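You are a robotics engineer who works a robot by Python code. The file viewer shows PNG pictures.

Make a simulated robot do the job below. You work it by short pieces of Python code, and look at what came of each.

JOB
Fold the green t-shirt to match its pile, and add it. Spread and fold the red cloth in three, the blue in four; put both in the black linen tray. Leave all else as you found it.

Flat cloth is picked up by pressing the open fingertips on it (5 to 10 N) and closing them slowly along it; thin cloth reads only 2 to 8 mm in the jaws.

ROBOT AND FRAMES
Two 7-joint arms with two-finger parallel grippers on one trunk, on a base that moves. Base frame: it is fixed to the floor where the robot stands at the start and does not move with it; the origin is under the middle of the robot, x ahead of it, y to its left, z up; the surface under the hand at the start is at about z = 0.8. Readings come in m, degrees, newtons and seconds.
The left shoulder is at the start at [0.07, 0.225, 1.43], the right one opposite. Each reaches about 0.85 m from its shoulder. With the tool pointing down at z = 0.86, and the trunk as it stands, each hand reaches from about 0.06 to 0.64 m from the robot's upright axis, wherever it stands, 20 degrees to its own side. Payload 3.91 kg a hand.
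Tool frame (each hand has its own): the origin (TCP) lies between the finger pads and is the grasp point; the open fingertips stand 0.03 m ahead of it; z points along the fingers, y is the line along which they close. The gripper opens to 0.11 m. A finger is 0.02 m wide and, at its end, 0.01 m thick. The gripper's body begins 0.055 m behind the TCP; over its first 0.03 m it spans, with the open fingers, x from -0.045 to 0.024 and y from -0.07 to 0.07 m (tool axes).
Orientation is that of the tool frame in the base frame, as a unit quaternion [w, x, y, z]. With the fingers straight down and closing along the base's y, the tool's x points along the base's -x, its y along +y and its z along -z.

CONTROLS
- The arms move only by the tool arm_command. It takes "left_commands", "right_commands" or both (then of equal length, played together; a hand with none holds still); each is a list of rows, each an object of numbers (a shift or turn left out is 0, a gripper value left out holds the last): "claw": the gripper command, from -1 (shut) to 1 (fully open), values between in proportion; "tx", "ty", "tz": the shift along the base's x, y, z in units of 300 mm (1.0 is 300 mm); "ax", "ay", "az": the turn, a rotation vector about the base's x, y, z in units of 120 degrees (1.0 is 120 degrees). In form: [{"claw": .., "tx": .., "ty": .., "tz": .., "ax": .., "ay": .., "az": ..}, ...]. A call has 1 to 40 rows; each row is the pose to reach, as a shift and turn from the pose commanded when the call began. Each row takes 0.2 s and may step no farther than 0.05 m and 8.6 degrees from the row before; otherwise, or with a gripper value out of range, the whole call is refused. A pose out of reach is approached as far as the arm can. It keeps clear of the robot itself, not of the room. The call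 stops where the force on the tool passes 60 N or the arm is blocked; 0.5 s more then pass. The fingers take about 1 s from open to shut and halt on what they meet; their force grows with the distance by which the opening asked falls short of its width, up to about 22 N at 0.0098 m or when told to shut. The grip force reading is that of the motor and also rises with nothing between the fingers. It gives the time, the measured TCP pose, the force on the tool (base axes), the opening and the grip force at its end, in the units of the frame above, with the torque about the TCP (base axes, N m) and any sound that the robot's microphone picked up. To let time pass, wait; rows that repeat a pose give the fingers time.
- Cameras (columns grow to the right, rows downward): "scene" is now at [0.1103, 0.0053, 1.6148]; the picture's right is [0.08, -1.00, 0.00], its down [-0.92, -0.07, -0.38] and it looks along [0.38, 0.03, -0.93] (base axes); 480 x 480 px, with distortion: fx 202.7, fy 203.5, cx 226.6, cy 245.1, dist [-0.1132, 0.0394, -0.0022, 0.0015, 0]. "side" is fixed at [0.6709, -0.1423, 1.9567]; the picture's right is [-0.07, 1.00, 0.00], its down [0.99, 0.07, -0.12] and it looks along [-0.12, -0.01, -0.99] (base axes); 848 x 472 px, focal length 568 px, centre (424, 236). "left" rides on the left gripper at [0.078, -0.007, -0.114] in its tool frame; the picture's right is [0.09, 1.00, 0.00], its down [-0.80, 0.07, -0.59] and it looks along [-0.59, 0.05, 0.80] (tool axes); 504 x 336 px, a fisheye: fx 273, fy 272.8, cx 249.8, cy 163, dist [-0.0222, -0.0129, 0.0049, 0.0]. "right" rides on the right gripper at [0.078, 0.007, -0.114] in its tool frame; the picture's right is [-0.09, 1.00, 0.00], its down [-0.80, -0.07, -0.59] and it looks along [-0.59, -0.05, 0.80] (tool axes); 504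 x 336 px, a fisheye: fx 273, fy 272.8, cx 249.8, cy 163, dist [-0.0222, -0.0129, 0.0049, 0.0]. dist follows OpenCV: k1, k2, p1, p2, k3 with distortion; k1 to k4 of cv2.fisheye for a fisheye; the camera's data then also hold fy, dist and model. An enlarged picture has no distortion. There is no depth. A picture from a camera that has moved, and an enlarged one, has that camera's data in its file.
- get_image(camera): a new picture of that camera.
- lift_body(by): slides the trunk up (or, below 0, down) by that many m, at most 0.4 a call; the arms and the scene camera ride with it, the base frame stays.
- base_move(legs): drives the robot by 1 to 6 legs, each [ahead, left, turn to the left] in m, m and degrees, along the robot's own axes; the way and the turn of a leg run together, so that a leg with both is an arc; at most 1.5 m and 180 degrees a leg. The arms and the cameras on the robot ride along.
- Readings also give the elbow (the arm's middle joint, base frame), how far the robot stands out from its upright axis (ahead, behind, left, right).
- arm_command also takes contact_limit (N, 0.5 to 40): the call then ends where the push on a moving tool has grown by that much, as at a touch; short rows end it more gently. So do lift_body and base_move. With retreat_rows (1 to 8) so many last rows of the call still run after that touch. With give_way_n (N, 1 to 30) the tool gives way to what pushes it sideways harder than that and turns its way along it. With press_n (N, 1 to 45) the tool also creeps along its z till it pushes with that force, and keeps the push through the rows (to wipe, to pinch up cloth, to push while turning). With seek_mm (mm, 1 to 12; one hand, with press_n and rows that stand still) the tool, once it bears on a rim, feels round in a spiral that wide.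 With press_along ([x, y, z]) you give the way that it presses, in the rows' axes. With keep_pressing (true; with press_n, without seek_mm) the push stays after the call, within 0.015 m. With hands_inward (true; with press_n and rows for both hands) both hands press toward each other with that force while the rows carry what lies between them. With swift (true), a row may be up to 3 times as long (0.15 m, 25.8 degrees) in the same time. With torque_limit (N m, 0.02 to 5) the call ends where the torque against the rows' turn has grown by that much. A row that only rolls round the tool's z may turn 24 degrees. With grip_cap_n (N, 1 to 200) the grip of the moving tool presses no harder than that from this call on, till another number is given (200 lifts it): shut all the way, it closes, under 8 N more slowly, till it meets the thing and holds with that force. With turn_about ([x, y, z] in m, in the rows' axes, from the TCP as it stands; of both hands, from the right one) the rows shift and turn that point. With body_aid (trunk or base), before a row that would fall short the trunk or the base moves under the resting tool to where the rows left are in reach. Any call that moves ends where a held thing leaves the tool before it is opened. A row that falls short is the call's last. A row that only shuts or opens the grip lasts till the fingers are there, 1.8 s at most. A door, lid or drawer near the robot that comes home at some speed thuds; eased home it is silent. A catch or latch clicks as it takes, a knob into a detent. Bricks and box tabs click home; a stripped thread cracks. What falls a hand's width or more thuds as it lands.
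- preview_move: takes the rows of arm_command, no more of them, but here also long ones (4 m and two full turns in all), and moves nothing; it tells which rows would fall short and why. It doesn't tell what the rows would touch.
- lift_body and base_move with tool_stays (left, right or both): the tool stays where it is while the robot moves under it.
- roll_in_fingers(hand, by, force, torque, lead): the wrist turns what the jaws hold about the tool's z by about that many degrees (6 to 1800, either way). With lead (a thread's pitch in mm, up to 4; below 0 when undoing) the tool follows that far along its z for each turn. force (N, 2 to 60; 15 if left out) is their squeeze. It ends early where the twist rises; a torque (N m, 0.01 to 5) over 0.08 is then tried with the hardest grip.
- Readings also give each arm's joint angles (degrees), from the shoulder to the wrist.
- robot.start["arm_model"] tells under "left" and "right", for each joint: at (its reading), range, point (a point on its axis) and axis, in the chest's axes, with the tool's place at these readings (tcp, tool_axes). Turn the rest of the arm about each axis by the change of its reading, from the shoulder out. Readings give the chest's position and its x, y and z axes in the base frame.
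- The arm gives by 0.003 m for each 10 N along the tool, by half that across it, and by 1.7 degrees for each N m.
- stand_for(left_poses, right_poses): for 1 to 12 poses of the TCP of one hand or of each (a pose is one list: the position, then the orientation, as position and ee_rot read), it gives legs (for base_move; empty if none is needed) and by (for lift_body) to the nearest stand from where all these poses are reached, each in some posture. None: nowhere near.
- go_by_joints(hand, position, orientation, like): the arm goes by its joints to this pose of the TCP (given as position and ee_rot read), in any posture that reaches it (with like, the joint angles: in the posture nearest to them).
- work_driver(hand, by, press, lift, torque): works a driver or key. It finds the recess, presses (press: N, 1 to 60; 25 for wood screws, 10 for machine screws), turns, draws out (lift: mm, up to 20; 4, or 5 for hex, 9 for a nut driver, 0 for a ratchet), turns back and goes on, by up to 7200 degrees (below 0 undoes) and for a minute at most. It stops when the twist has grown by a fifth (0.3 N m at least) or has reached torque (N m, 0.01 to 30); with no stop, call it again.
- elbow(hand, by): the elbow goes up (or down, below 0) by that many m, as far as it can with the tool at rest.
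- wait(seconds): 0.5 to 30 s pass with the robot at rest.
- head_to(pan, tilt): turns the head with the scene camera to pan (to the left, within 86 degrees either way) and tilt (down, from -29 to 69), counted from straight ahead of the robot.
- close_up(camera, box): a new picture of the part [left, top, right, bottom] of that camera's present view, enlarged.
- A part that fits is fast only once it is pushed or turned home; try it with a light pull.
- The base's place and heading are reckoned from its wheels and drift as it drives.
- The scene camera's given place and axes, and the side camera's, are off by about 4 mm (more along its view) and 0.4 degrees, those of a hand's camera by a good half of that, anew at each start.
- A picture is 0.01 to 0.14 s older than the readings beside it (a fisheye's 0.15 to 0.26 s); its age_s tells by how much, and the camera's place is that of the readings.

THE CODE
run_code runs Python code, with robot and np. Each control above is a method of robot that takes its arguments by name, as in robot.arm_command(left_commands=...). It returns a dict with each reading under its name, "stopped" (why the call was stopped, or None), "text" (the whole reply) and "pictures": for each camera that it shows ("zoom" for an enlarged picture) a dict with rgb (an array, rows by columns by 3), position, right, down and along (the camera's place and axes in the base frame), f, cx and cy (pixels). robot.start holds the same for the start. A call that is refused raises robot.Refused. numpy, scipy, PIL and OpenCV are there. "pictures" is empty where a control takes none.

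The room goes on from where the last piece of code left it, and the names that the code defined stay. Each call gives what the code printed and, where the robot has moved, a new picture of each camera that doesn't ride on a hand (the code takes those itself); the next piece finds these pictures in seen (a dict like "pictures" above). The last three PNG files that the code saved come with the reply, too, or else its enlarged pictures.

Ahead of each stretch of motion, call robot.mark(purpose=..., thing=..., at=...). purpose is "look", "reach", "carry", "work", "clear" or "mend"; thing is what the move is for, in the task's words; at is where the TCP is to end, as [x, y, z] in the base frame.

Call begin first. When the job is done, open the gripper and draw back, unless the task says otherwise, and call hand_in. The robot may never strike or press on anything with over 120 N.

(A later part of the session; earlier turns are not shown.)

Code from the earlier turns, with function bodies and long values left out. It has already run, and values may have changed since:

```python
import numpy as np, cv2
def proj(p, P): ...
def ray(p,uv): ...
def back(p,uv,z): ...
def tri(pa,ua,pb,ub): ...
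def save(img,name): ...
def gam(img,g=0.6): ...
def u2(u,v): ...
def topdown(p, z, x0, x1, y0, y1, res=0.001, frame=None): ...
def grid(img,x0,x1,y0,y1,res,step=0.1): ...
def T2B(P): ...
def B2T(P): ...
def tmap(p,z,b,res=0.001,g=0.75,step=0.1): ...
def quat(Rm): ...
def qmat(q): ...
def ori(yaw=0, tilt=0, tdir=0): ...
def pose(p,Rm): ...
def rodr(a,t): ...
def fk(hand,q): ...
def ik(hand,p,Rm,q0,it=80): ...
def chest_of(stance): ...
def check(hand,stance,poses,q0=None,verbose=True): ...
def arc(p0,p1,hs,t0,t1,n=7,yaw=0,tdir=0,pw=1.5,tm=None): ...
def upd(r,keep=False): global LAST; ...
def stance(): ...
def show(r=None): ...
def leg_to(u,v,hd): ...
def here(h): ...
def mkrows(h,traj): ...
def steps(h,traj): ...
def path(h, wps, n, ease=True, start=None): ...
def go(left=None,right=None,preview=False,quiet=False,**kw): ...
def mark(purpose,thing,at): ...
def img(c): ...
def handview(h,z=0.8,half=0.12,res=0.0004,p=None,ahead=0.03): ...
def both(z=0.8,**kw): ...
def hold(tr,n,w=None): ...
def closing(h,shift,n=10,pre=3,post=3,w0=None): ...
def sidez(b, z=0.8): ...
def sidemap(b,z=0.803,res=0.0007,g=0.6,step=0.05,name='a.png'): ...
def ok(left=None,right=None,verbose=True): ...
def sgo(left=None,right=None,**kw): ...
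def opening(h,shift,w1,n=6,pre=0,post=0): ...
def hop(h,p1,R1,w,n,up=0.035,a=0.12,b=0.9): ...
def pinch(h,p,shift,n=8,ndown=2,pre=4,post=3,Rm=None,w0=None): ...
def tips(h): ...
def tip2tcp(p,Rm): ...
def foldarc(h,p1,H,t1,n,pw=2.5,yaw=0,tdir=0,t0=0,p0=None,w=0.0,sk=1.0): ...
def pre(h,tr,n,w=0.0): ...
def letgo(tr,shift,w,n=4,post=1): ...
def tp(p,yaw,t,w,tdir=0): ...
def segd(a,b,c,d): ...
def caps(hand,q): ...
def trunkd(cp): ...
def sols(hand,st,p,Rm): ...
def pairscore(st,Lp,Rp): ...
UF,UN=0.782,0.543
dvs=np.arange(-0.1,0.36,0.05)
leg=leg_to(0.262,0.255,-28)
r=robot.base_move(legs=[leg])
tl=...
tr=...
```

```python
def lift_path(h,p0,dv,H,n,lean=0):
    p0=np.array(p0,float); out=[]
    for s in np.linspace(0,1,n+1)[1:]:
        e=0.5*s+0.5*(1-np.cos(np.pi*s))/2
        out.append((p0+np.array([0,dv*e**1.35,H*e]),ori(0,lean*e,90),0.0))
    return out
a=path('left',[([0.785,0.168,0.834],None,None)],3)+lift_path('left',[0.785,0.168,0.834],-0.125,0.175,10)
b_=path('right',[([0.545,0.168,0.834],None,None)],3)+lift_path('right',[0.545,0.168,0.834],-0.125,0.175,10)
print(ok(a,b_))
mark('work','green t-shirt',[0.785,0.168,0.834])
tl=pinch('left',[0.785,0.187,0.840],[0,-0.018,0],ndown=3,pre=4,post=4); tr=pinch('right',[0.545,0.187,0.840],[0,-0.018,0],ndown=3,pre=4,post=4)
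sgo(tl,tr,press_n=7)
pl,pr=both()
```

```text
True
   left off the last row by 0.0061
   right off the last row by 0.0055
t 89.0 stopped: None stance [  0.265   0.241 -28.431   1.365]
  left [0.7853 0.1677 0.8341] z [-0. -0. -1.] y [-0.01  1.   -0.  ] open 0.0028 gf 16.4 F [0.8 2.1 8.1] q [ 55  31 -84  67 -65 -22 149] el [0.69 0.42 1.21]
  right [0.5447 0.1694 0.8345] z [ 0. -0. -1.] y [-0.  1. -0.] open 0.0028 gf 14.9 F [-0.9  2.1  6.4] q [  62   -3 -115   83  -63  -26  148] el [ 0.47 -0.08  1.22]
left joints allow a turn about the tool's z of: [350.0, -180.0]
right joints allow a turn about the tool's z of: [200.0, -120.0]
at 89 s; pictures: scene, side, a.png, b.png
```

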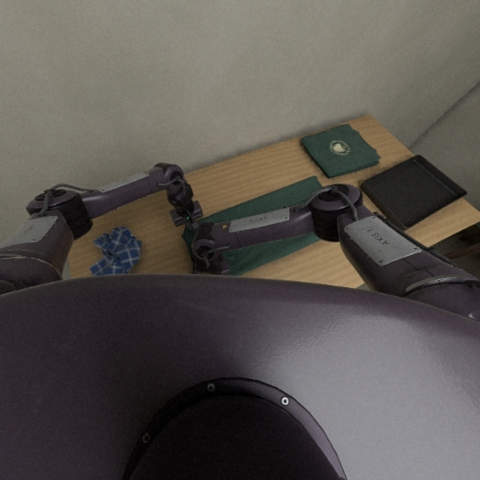

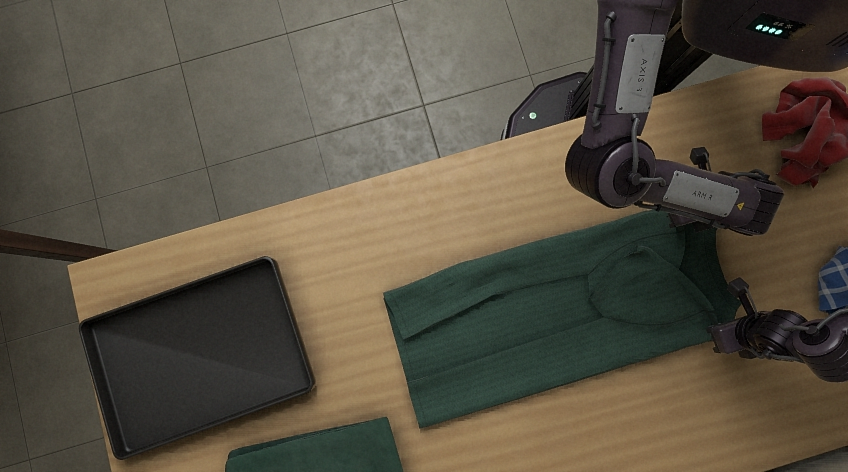

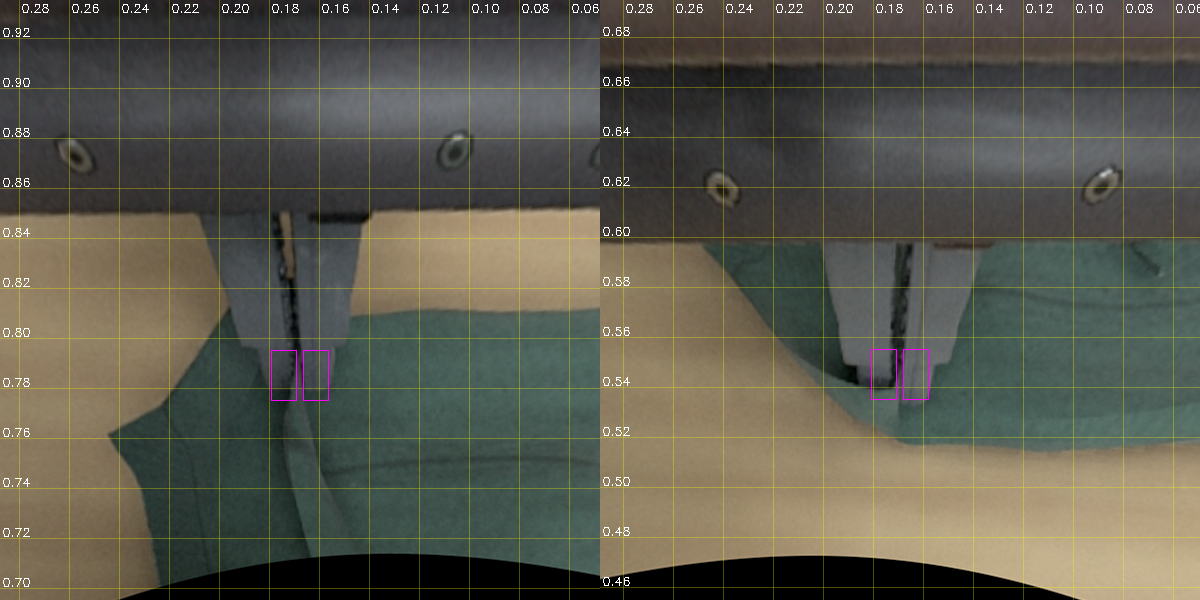

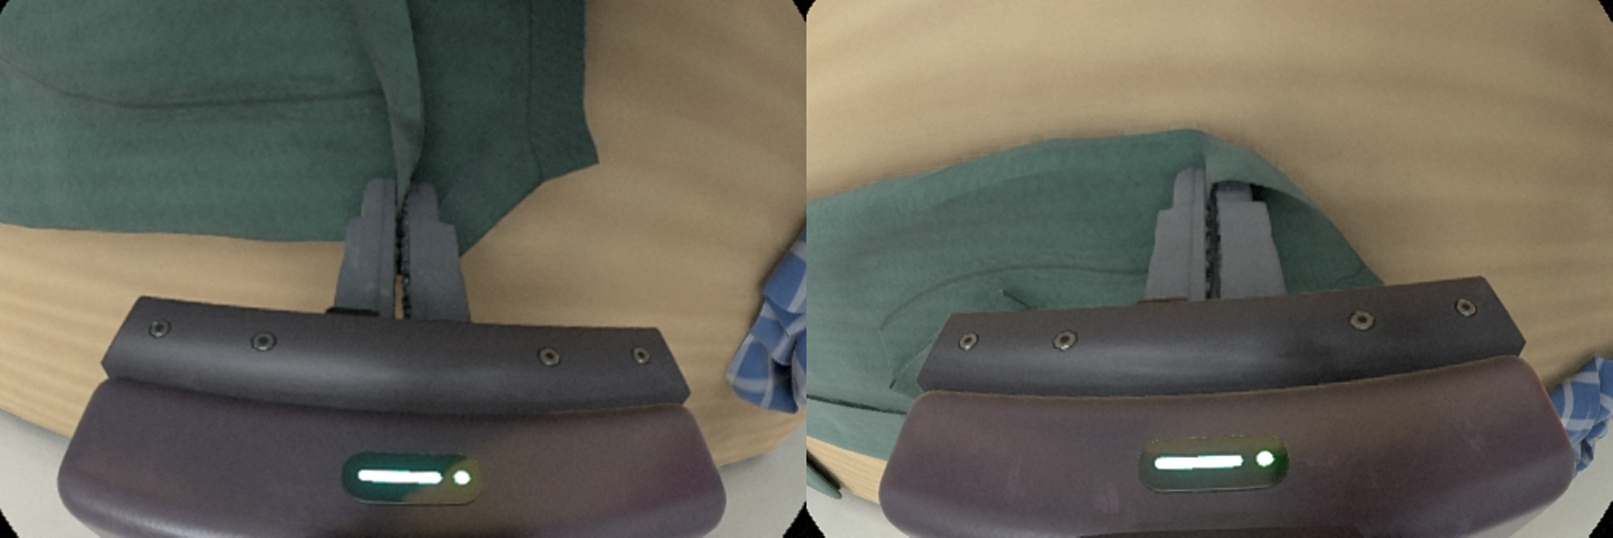

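```python
mark('mend','green t-shirt',[0.793,0.174,0.834])
tl=opening('left',[0,0.024,0.001],0.055,n=5); tr=opening('right',[0,0.024,0.001],0.055,n=5)
tl+=path('left',[([0.787,0.192,0.856],None,None),([0.793,0.176,0.86],None,0.045)],4,start=tl[-1])
tr+=path('right',[([0.543,0.194,0.856],None,None),([0.537,0.176,0.86],None,0.045)],4,start=tr[-1])
sgo(tl,tr)
pl,pr=both()
```

```text
right off the last row by 0.0035
t 92.2 stopped: None stance [  0.265   0.241 -28.431   1.365]
  left [0.7928 0.1759 0.858 ] z [-0.   -0.01 -1.  ] y [ 0.    1.   -0.01] open 0.0451 gf 0.1 F [ 0.9 -0.4 -0.5] q [ 56  34 -82  72 -69 -22 150] el [0.7  0.43 1.22]
  right [0.5366 0.1744 0.8569] z [-0. -0. -1.] y [-0.  1. -0.] open 0.0444 gf 0.1 F [ 1.6 -0.5  1.1] q [  62   -3 -112   88  -68  -27  152] el [ 0.47 -0.09  1.22]
left joints allow a turn about the tool's z of: [350.0, -30.0]
right joints allow a turn about the tool's z of: [30.0, -140.0]
at 92 s; pictures: scene, side, a.png, b.png
```

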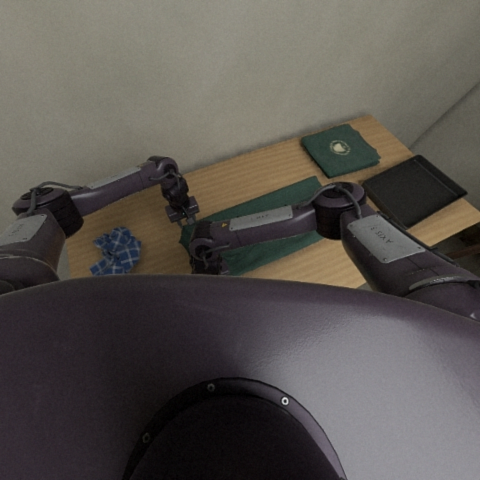

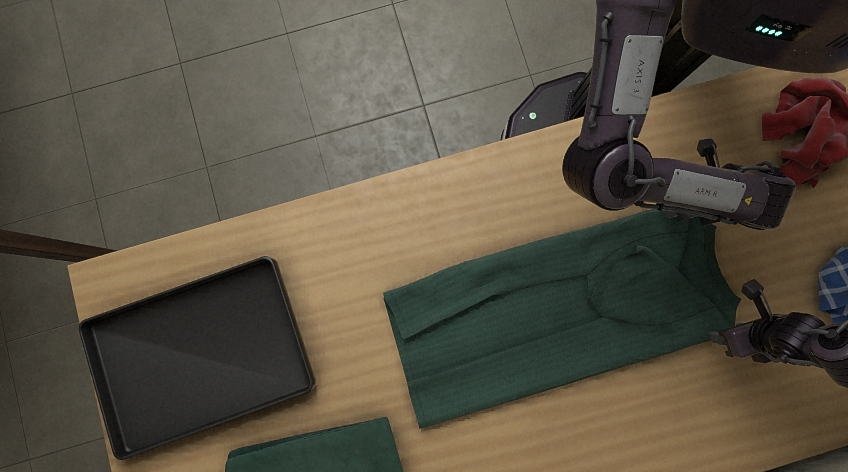

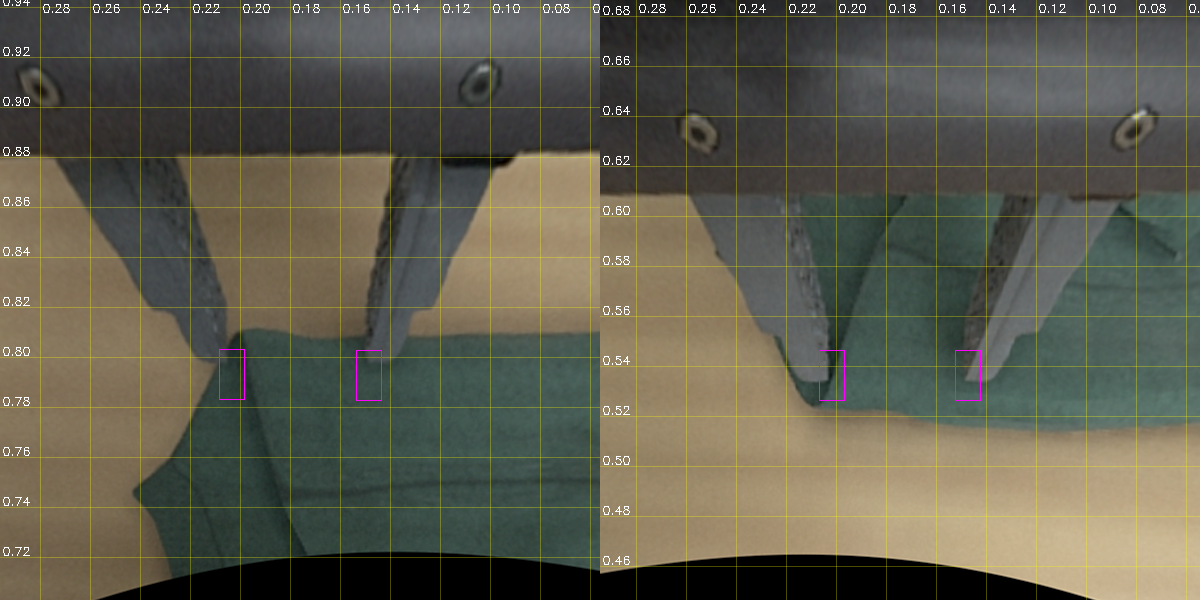

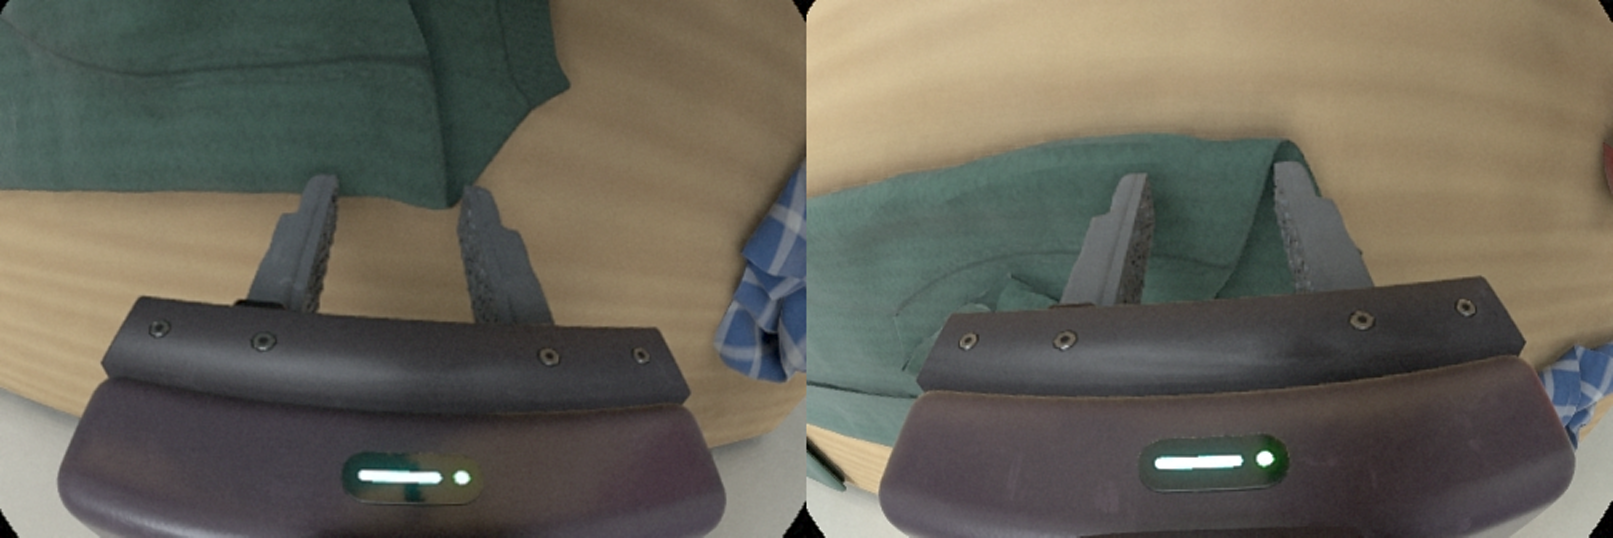

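```python
mark('work','green t-shirt',[0.793,0.146,0.835])
tl=pinch('left',[0.792,0.163,0.840],[0,-0.017,0],ndown=3,pre=4,post=4); tr=pinch('right',[0.537,0.167,0.840],[0,-0.017,0],ndown=3,pre=4,post=4)
sgo(tl,tr,press_n=8)
pl,pr=both()
```

```text
left off the last row by 0.0055
   right off the last row by 0.0056
t 96.2 stopped: None stance [  0.265   0.241 -28.431   1.365]
  left [0.7916 0.1456 0.8345] z [-0.  0. -1.] y [-0.  1.  0.] open 0.0038 gf 22.0 F [0.7 2.3 7.4] q [ 55  26 -82  61 -66 -23 147] el [0.69 0.39 1.21]
  right [0.5374 0.1514 0.8346] z [ 0. -0. -1.] y [-0.  1. -0.] open 0.0084 gf 6.0 F [0.6 2.8 6.4] q [  61    1 -114   86  -64  -27  147] el [ 0.46 -0.1   1.22]
left joints allow a turn about the tool's z of: [350.0, -170.0]
right joints allow a turn about the tool's z of: [210.0, -150.0]
at 96 s; pictures: scene, side, a.png, b.png
```

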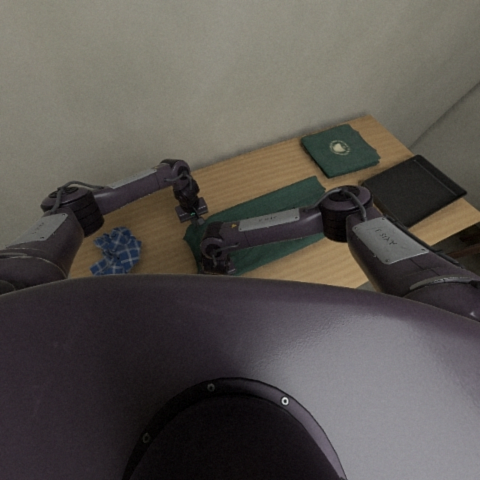

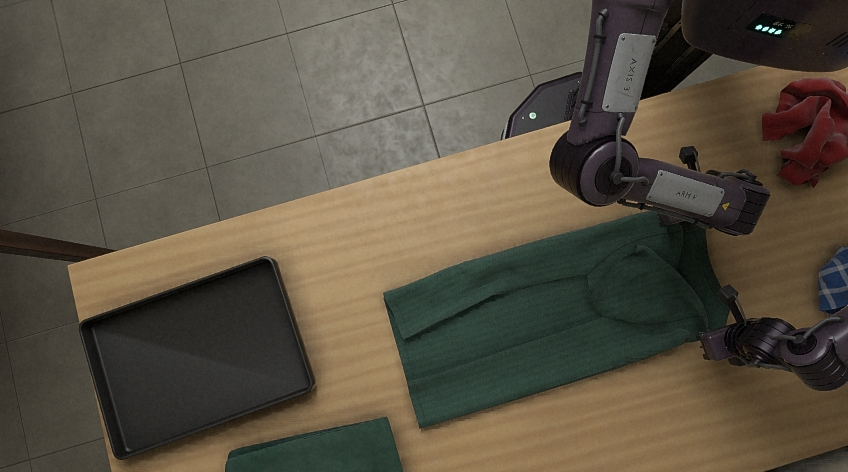

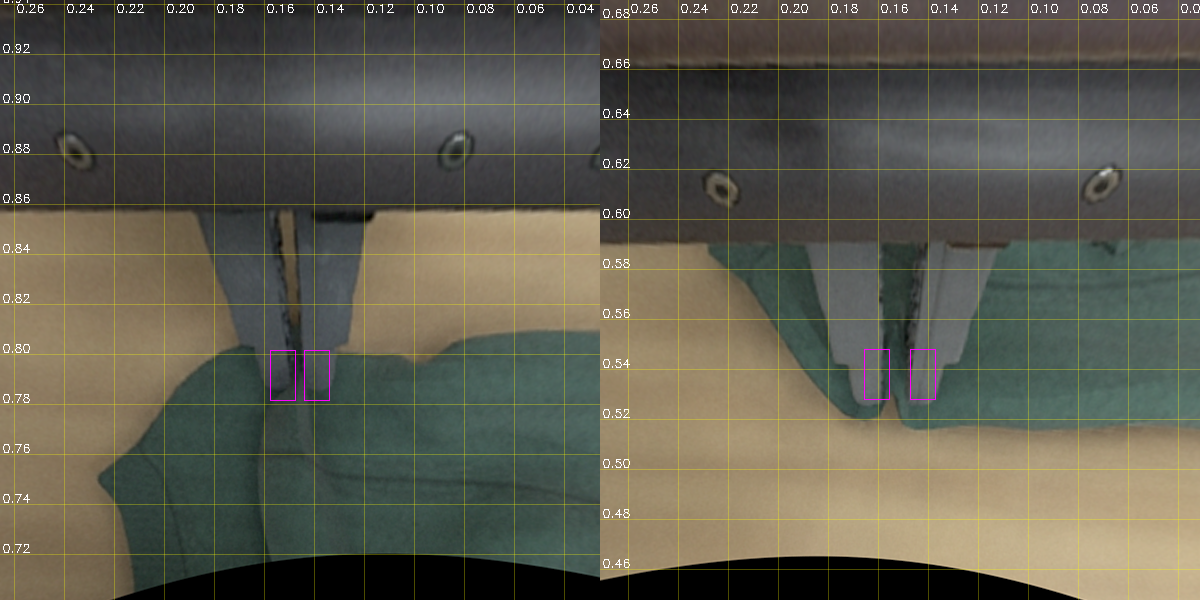

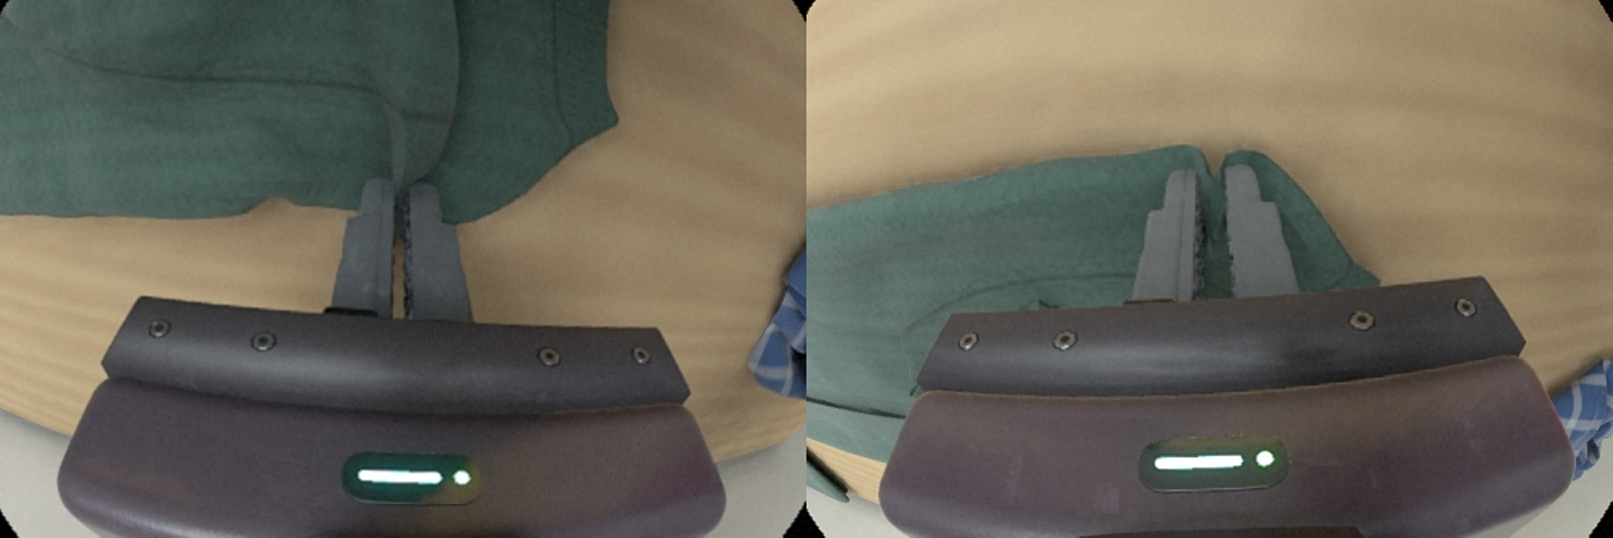

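```python
mark('work','green t-shirt',[0.79,-0.37,0.855])
tl=pre('left',lift_path('left',here('left')[0],-0.118,0.175,11),1); tr=pre('right',lift_path('right',here('right')[0],-0.118,0.175,11),1)
sgo(tl,tr)
sidemap((0.35,1.1,-0.55,0.35),name='c.png'); pl,pr=both()
```

```text
left off the last row by 0.0032
t 99.8 stopped: None stance [  0.265   0.241 -28.431   1.366]
  left [0.7915 0.0278 1.0063] z [-0.  0. -1.] y [-0.  1.  0.] open 0.0038 gf 22.5 F [ 1.  -0.8 -0.5] q [ 80  12 -91  60 -82  -7 166] el [0.71 0.3  1.31]
  right [0.5375 0.0319 1.0075] z [ 0. -0. -1.] y [ 0.01  1.   -0.  ] open 0.0077 gf 5.1 F [ 0.6 -0.6 -0.6] q [  91   22 -110  118  -72   -9  156] el [ 0.42 -0.21  1.36]
left joints allow a turn about the tool's z of: [360.0, 0.0]
right joints allow a turn about the tool's z of: [20.0, -340.0]
at 100 s; pictures: scene, side, c.png, a.png, b.png
```

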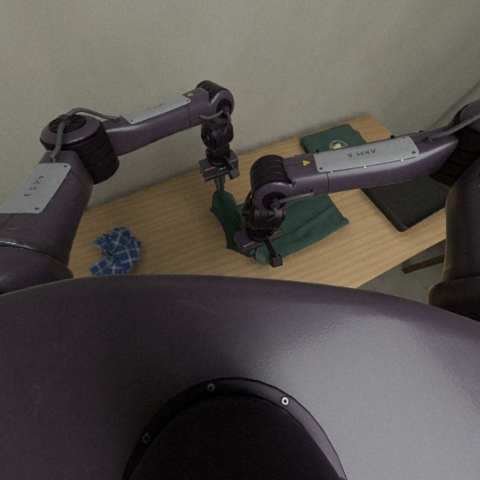

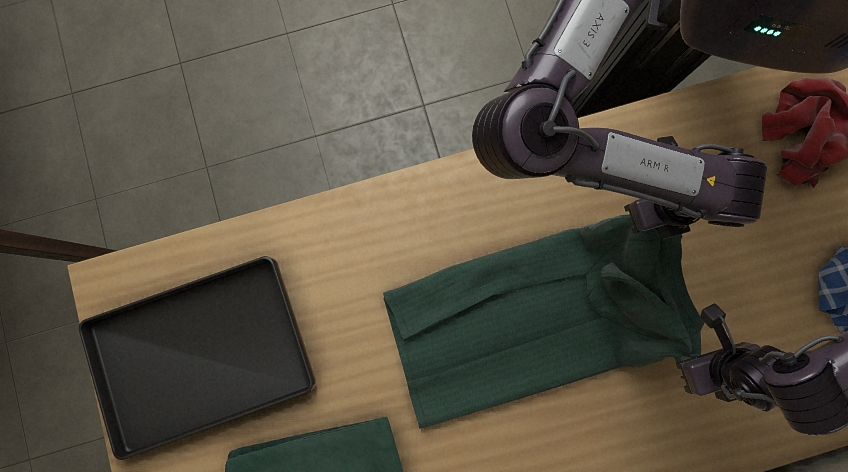

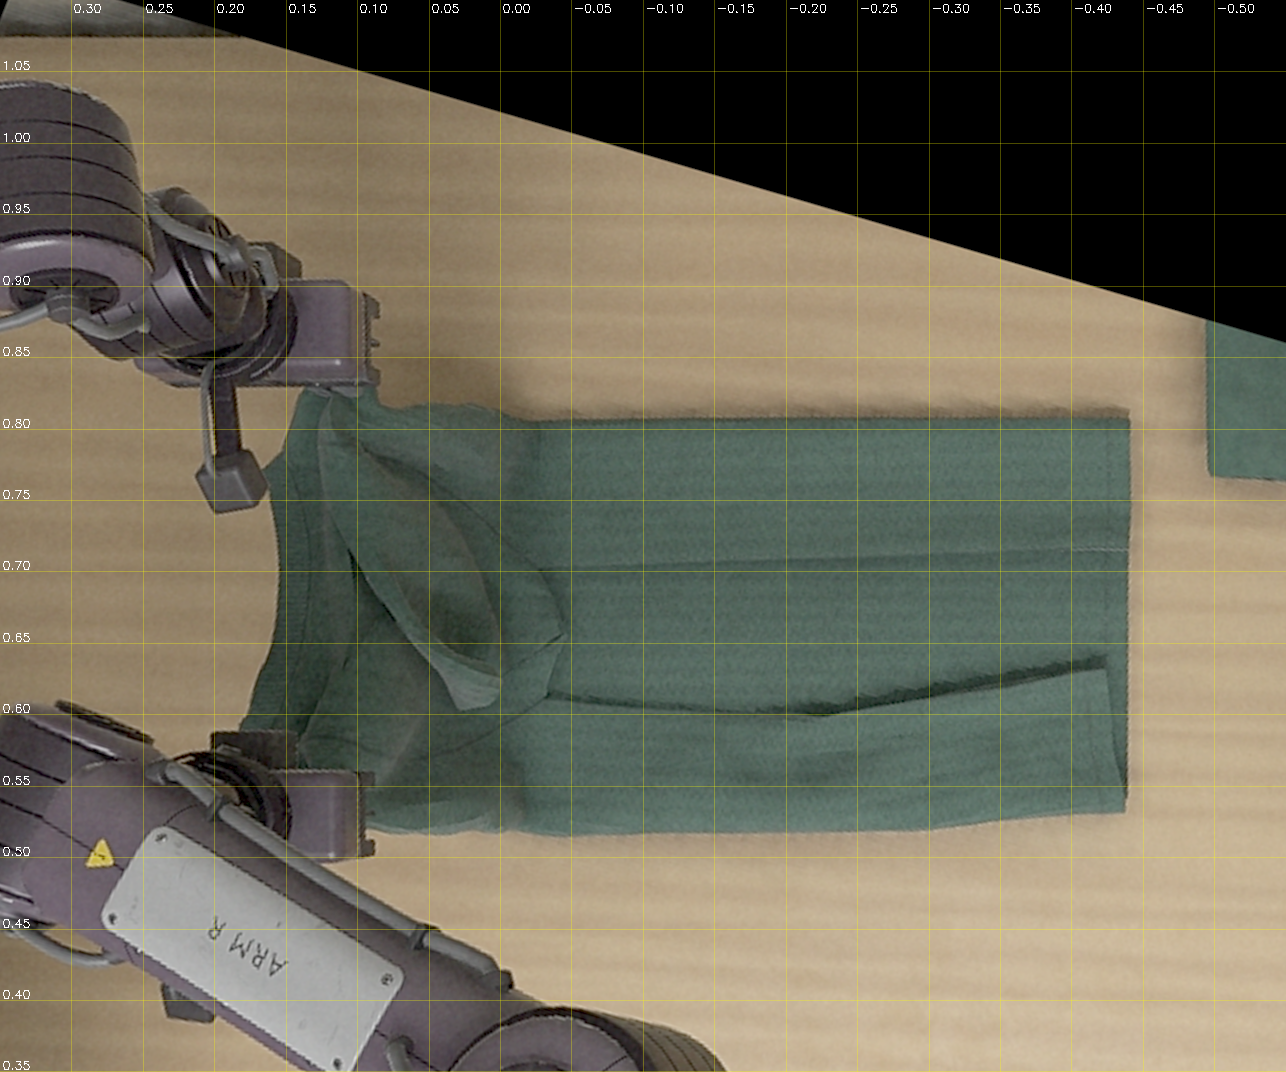

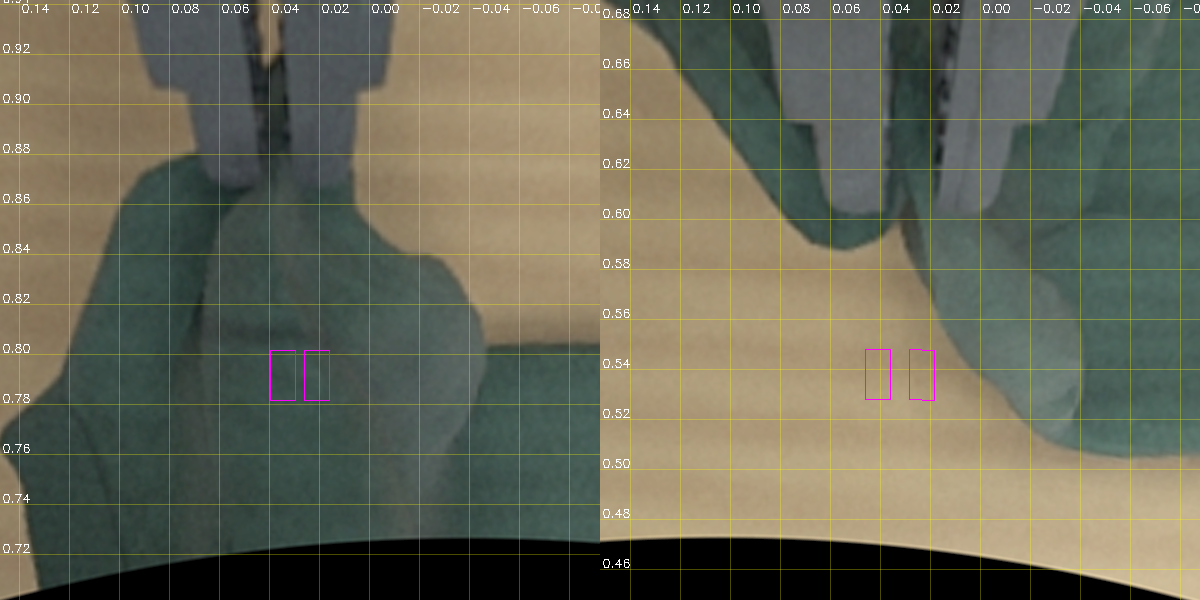

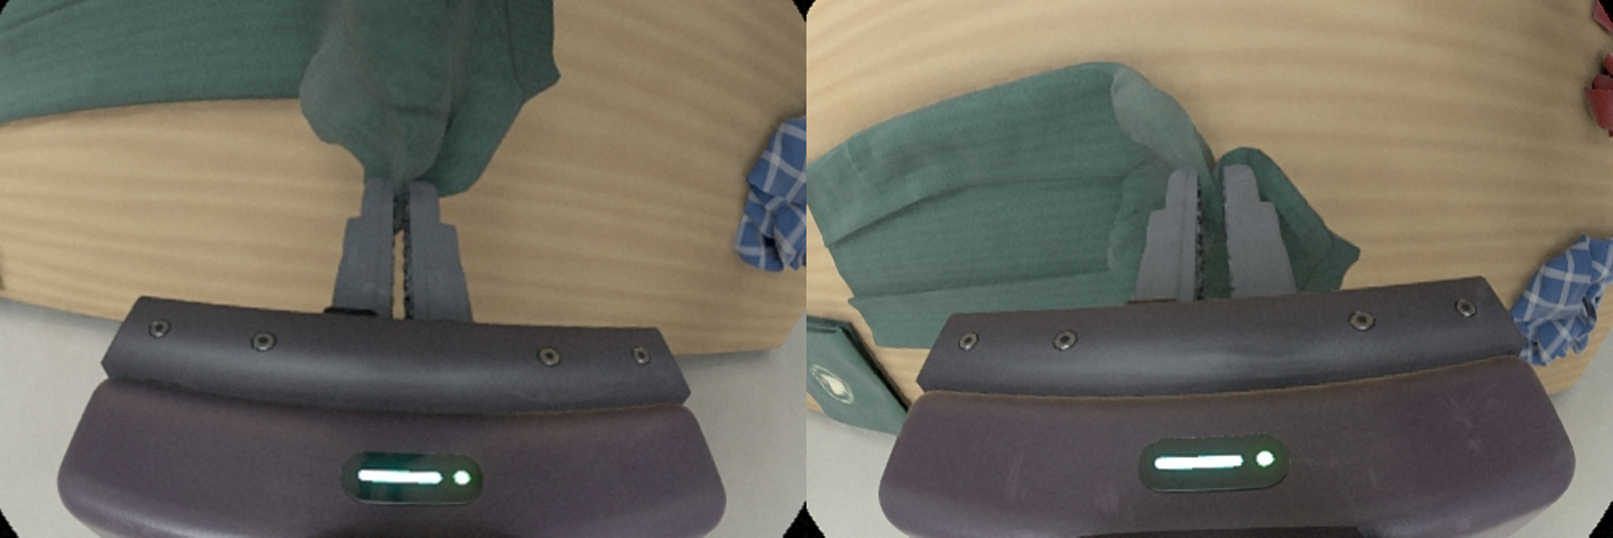

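```python
mark('work','green t-shirt',[0.79,-0.37,0.855])
s=stance(); leg=leg_to(0.262,s[1]-0.235,s[2]); print(leg)
r=robot.base_move(legs=[leg]); upd(r); show()
sidemap((0.35,1.1,-0.55,0.35),name='c.png'); pl,pr=both()
```

```text
[0.10951178642947226, -0.20794098283601822, 0.0]
t 102.5 stopped: None stance [  0.259   0.009 -28.731   1.366]
  left [ 0.784  -0.2088  1.0061] z [ 0. -0. -1.] y [ 0.  1. -0.] open 0.0038 gf 21.8 F [ 0.9 -1.1  0.1] q [ 80  13 -91  61 -82  -8 167] el [0.71 0.07 1.31]
  right [ 0.5299 -0.2041  1.0071] z [-0.  0. -1.] y [0.01 1.   0.  ] open 0.0077 gf 4.8 F [ 0.5 -0.8 -0.3] q [  91   23 -110  118  -72   -8  155] el [ 0.41 -0.45  1.36]
at 103 s; pictures: scene, side, c.png, a.png, b.png
```

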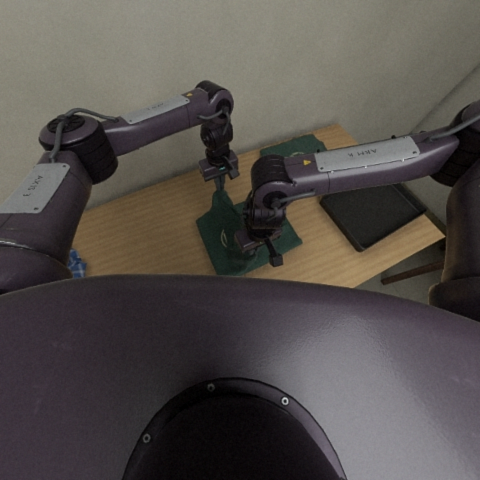

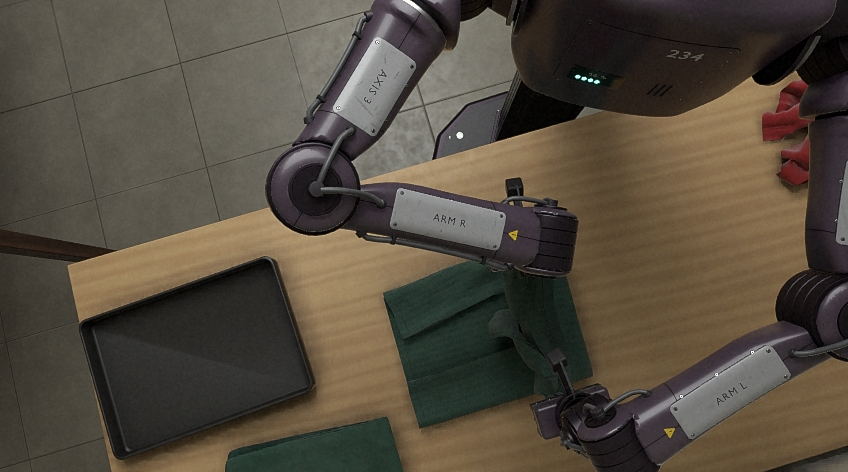

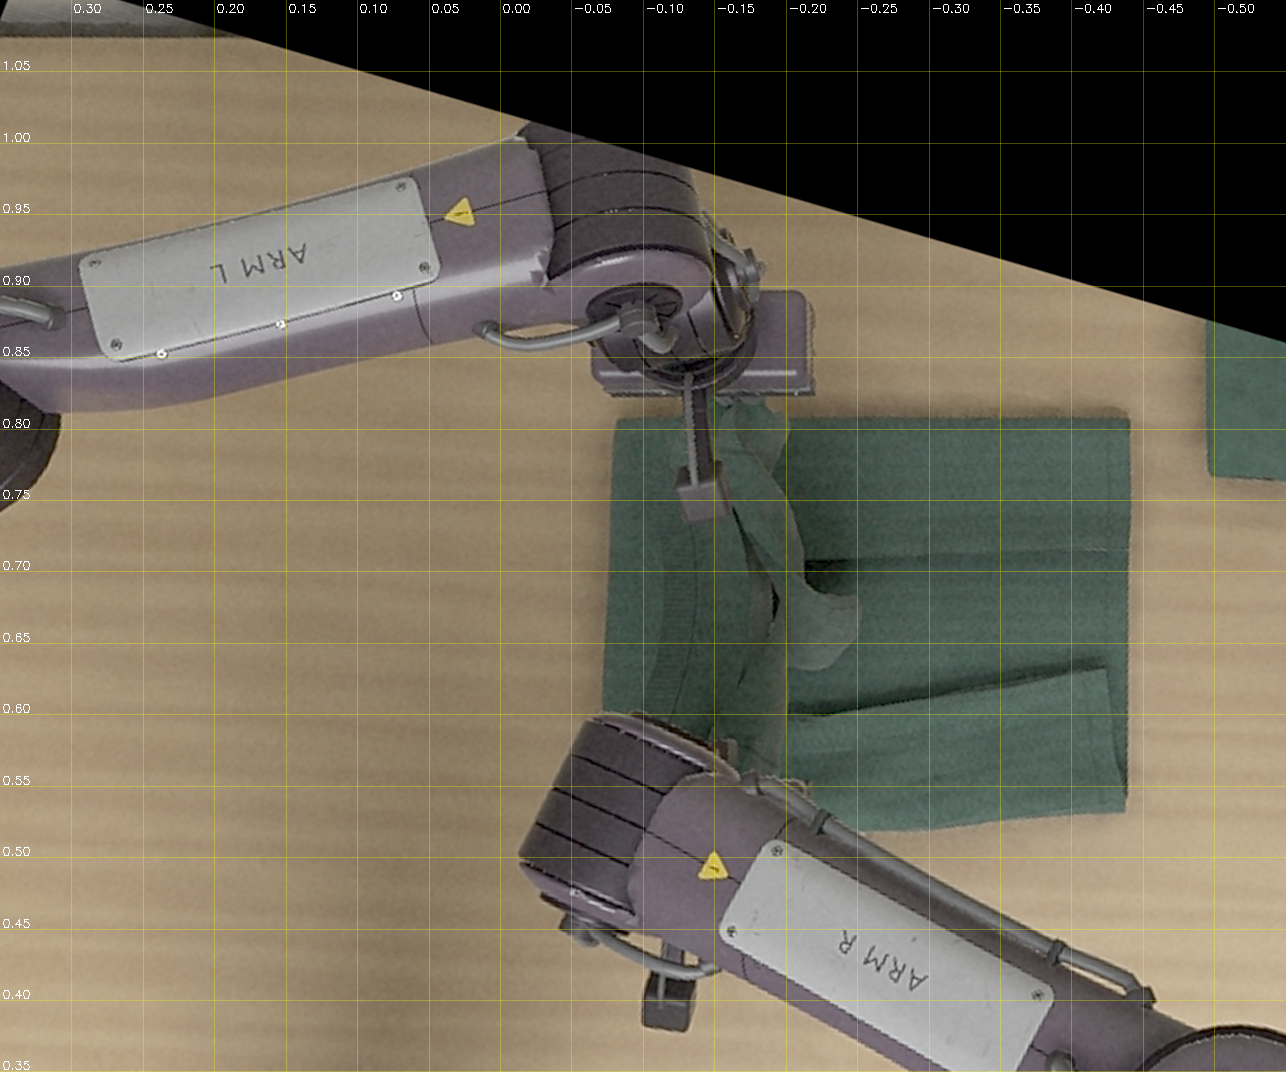

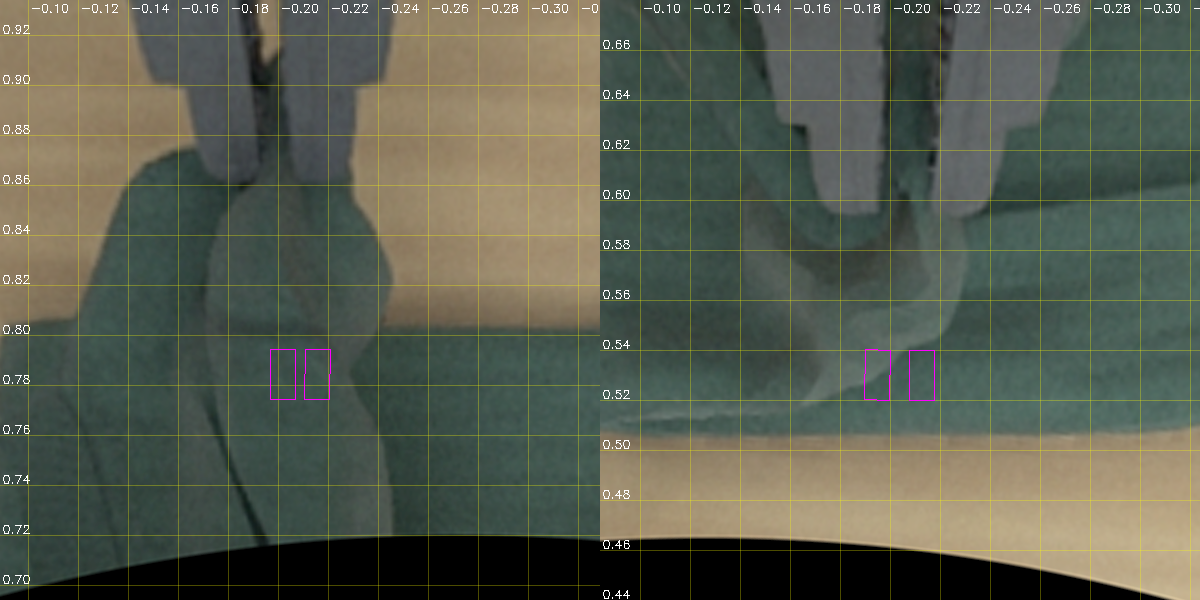

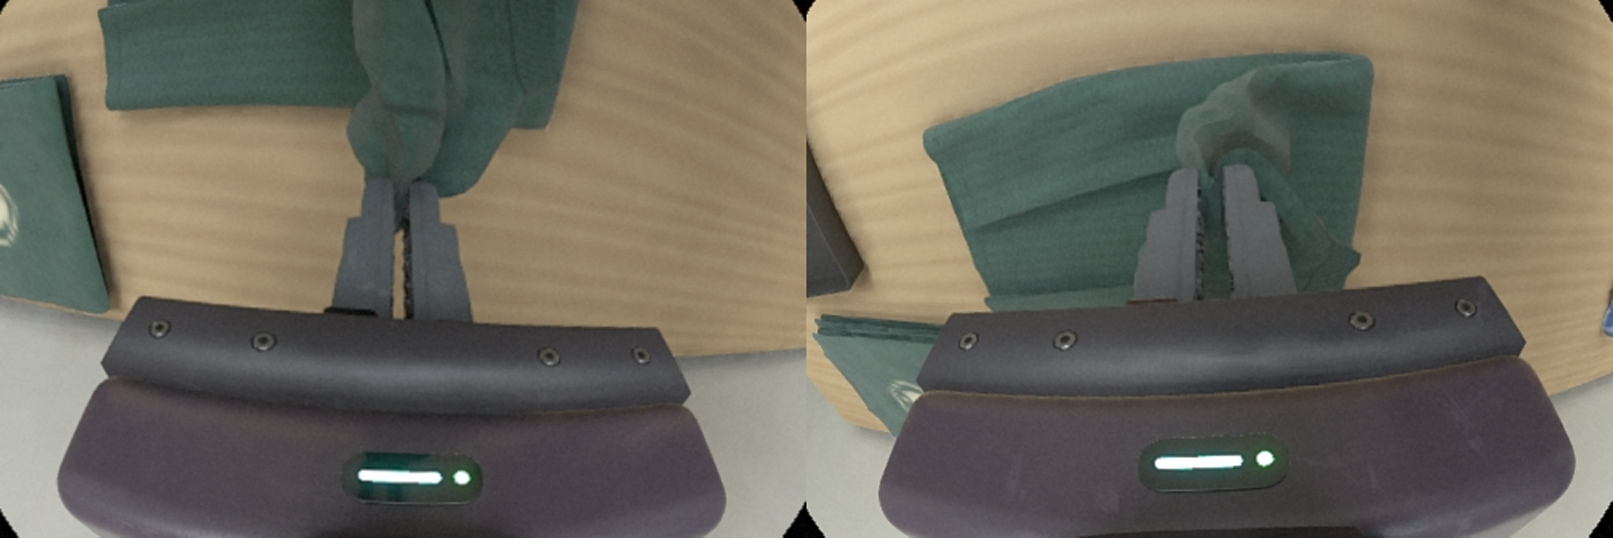

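```python
s=stance(); leg=leg_to(0.262,s[1]-0.175,s[2]); print(leg)
r=robot.base_move(legs=[leg],tool_stays='both'); upd(r); show(); print(r['text'].split('head pan')[-1])
pl=img('left'); pr=img('right')
save(np.hstack([tmap(pl,0.806,(0.48,0.85,-0.55,-0.1),0.0006,0.7,0.05),tmap(pr,0.806,(0.48,0.85,-0.55,-0.1),0.0006,0.7,0.05)]),'a.png')
```

```text
[0.08676425986756703, -0.1520066896108341, 0.0]
t 106.8 stopped: None stance [  0.261  -0.154 -28.931   1.367]
  left [ 0.7834 -0.2075  1.0058] z [ 0. -0. -1.] y [ 0.  1. -0.] open 0.0038 gf 22.4 F [ 2.  -2.2 -0.5] q [ 76  43 -89  94 -82 -11 168] el [0.72 0.07 1.31]
  right [ 0.5289 -0.2029  1.0074] z [-0.  0. -1.] y [0.01 1.   0.  ] open 0.0077 gf 4.8 F [ 0.1 -1.4 -0.2] q [  81   -5 -102  107  -82  -12  173] el [ 0.49 -0.48  1.32]
, tilt: [4.4, 67.6]
cut short: leg 1
at 107 s; pictures: scene, side, a.png
```

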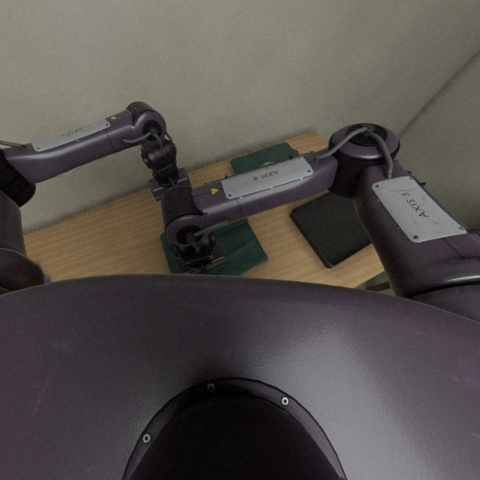

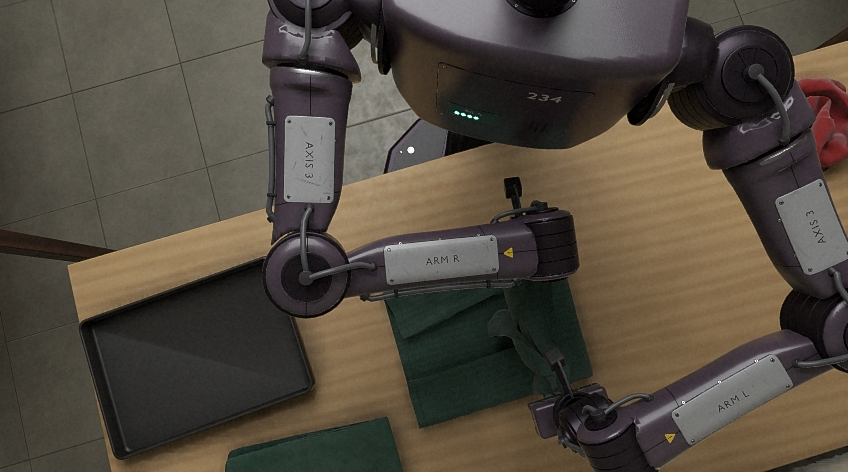

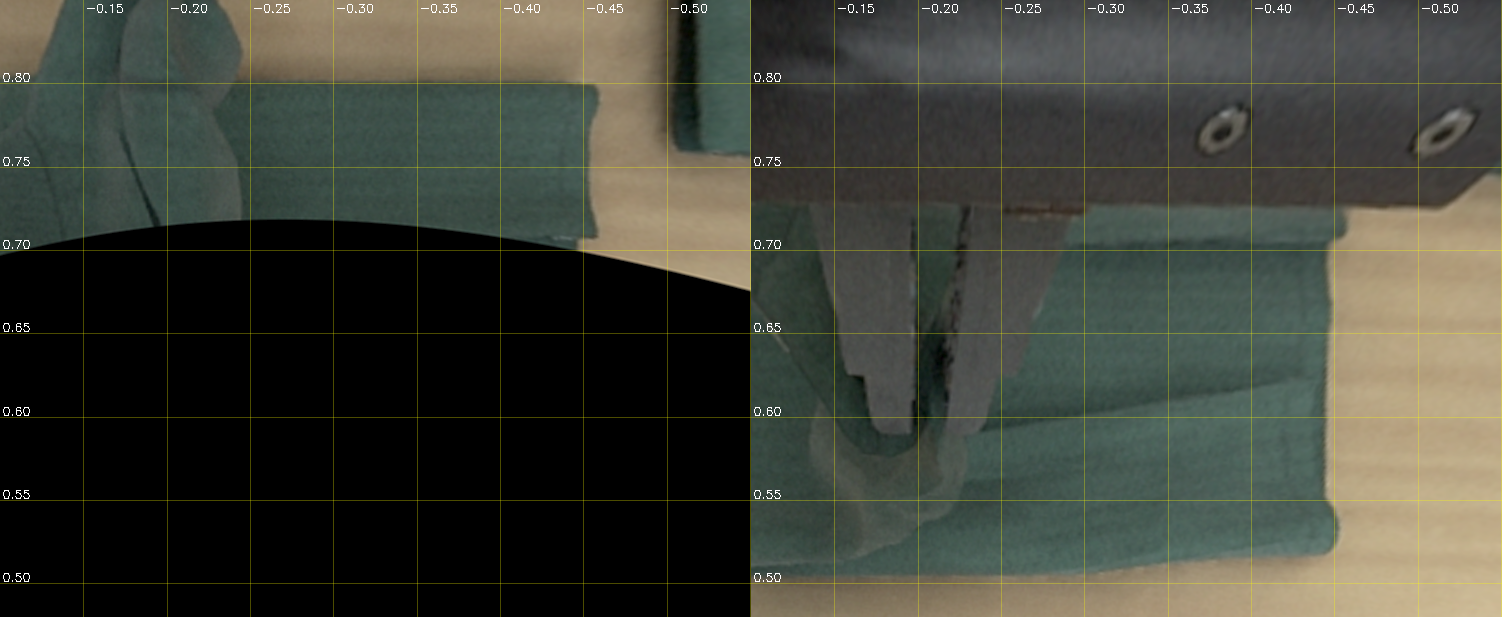

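```python
def lay(h,p1,lean,n,tdir=90,pw=1.25):
    p0=tips(h); p1=np.array(p1,float); out=[]
    for s in np.linspace(0,1,n+1)[1:]:
        e=0.5*s+0.5*(1-np.cos(np.pi*s))/2
        p=p0+(p1-p0)*e; p[2]=p0[2]+(p1[2]-p0[2])*e**pw
        Rm=ori(0,lean*e**2,tdir); out.append((tip2tcp(p,Rm),Rm,0.0))
    return out
for lean in (15,8,0):
    tl=lay('left',[0.785,-0.372,0.838],lean,12); tr=lay('right',[0.534,-0.37,0.838],lean,12)
    if ok(tl,tr): break
else: raise RuntimeError
print(lean)
go(tl,tr)
sidemap((0.35,1.1,-0.55,0.35),name='c.png'); pl,pr=both(z=0.815)
```

```text
left hand would fall short: row 11, 12 (row 11: joint 3, 7 at its end (1 is at the shoulder); short by 0.012 m and 1.0 degrees; the last pose is in reach with the trunk moved by -0.15 m; with body_aid the robot looks for a place from which the rows are in reach)
8
t 111.2 stopped: None stance [  0.261  -0.154 -28.931   1.367]
  left [ 0.7853 -0.379   0.8671] z [-0.    0.13 -0.99] y [0.   0.99 0.13] open 0.0038 gf 22.2 F [ 0.8 -1.8  1.1] q [  70  -18 -143   16  -61   33  170] el [ 0.61 -0.2   1.25]
  right [ 0.5328 -0.3761  0.8676] z [ 0.    0.14 -0.99] y [0.   0.99 0.14] open 0.0077 gf 4.5 F [ 0.9 -0.8  1.4] q [  74   26 -119  100  -51  -14  131] el [ 0.39 -0.61  1.28]
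left joints allow a turn about the tool's z of: [10.0, 0.0]
right joints allow a turn about the tool's z of: [50.0, -320.0]
at 112 s; pictures: scene, side, c.png, a.png, b.png
```

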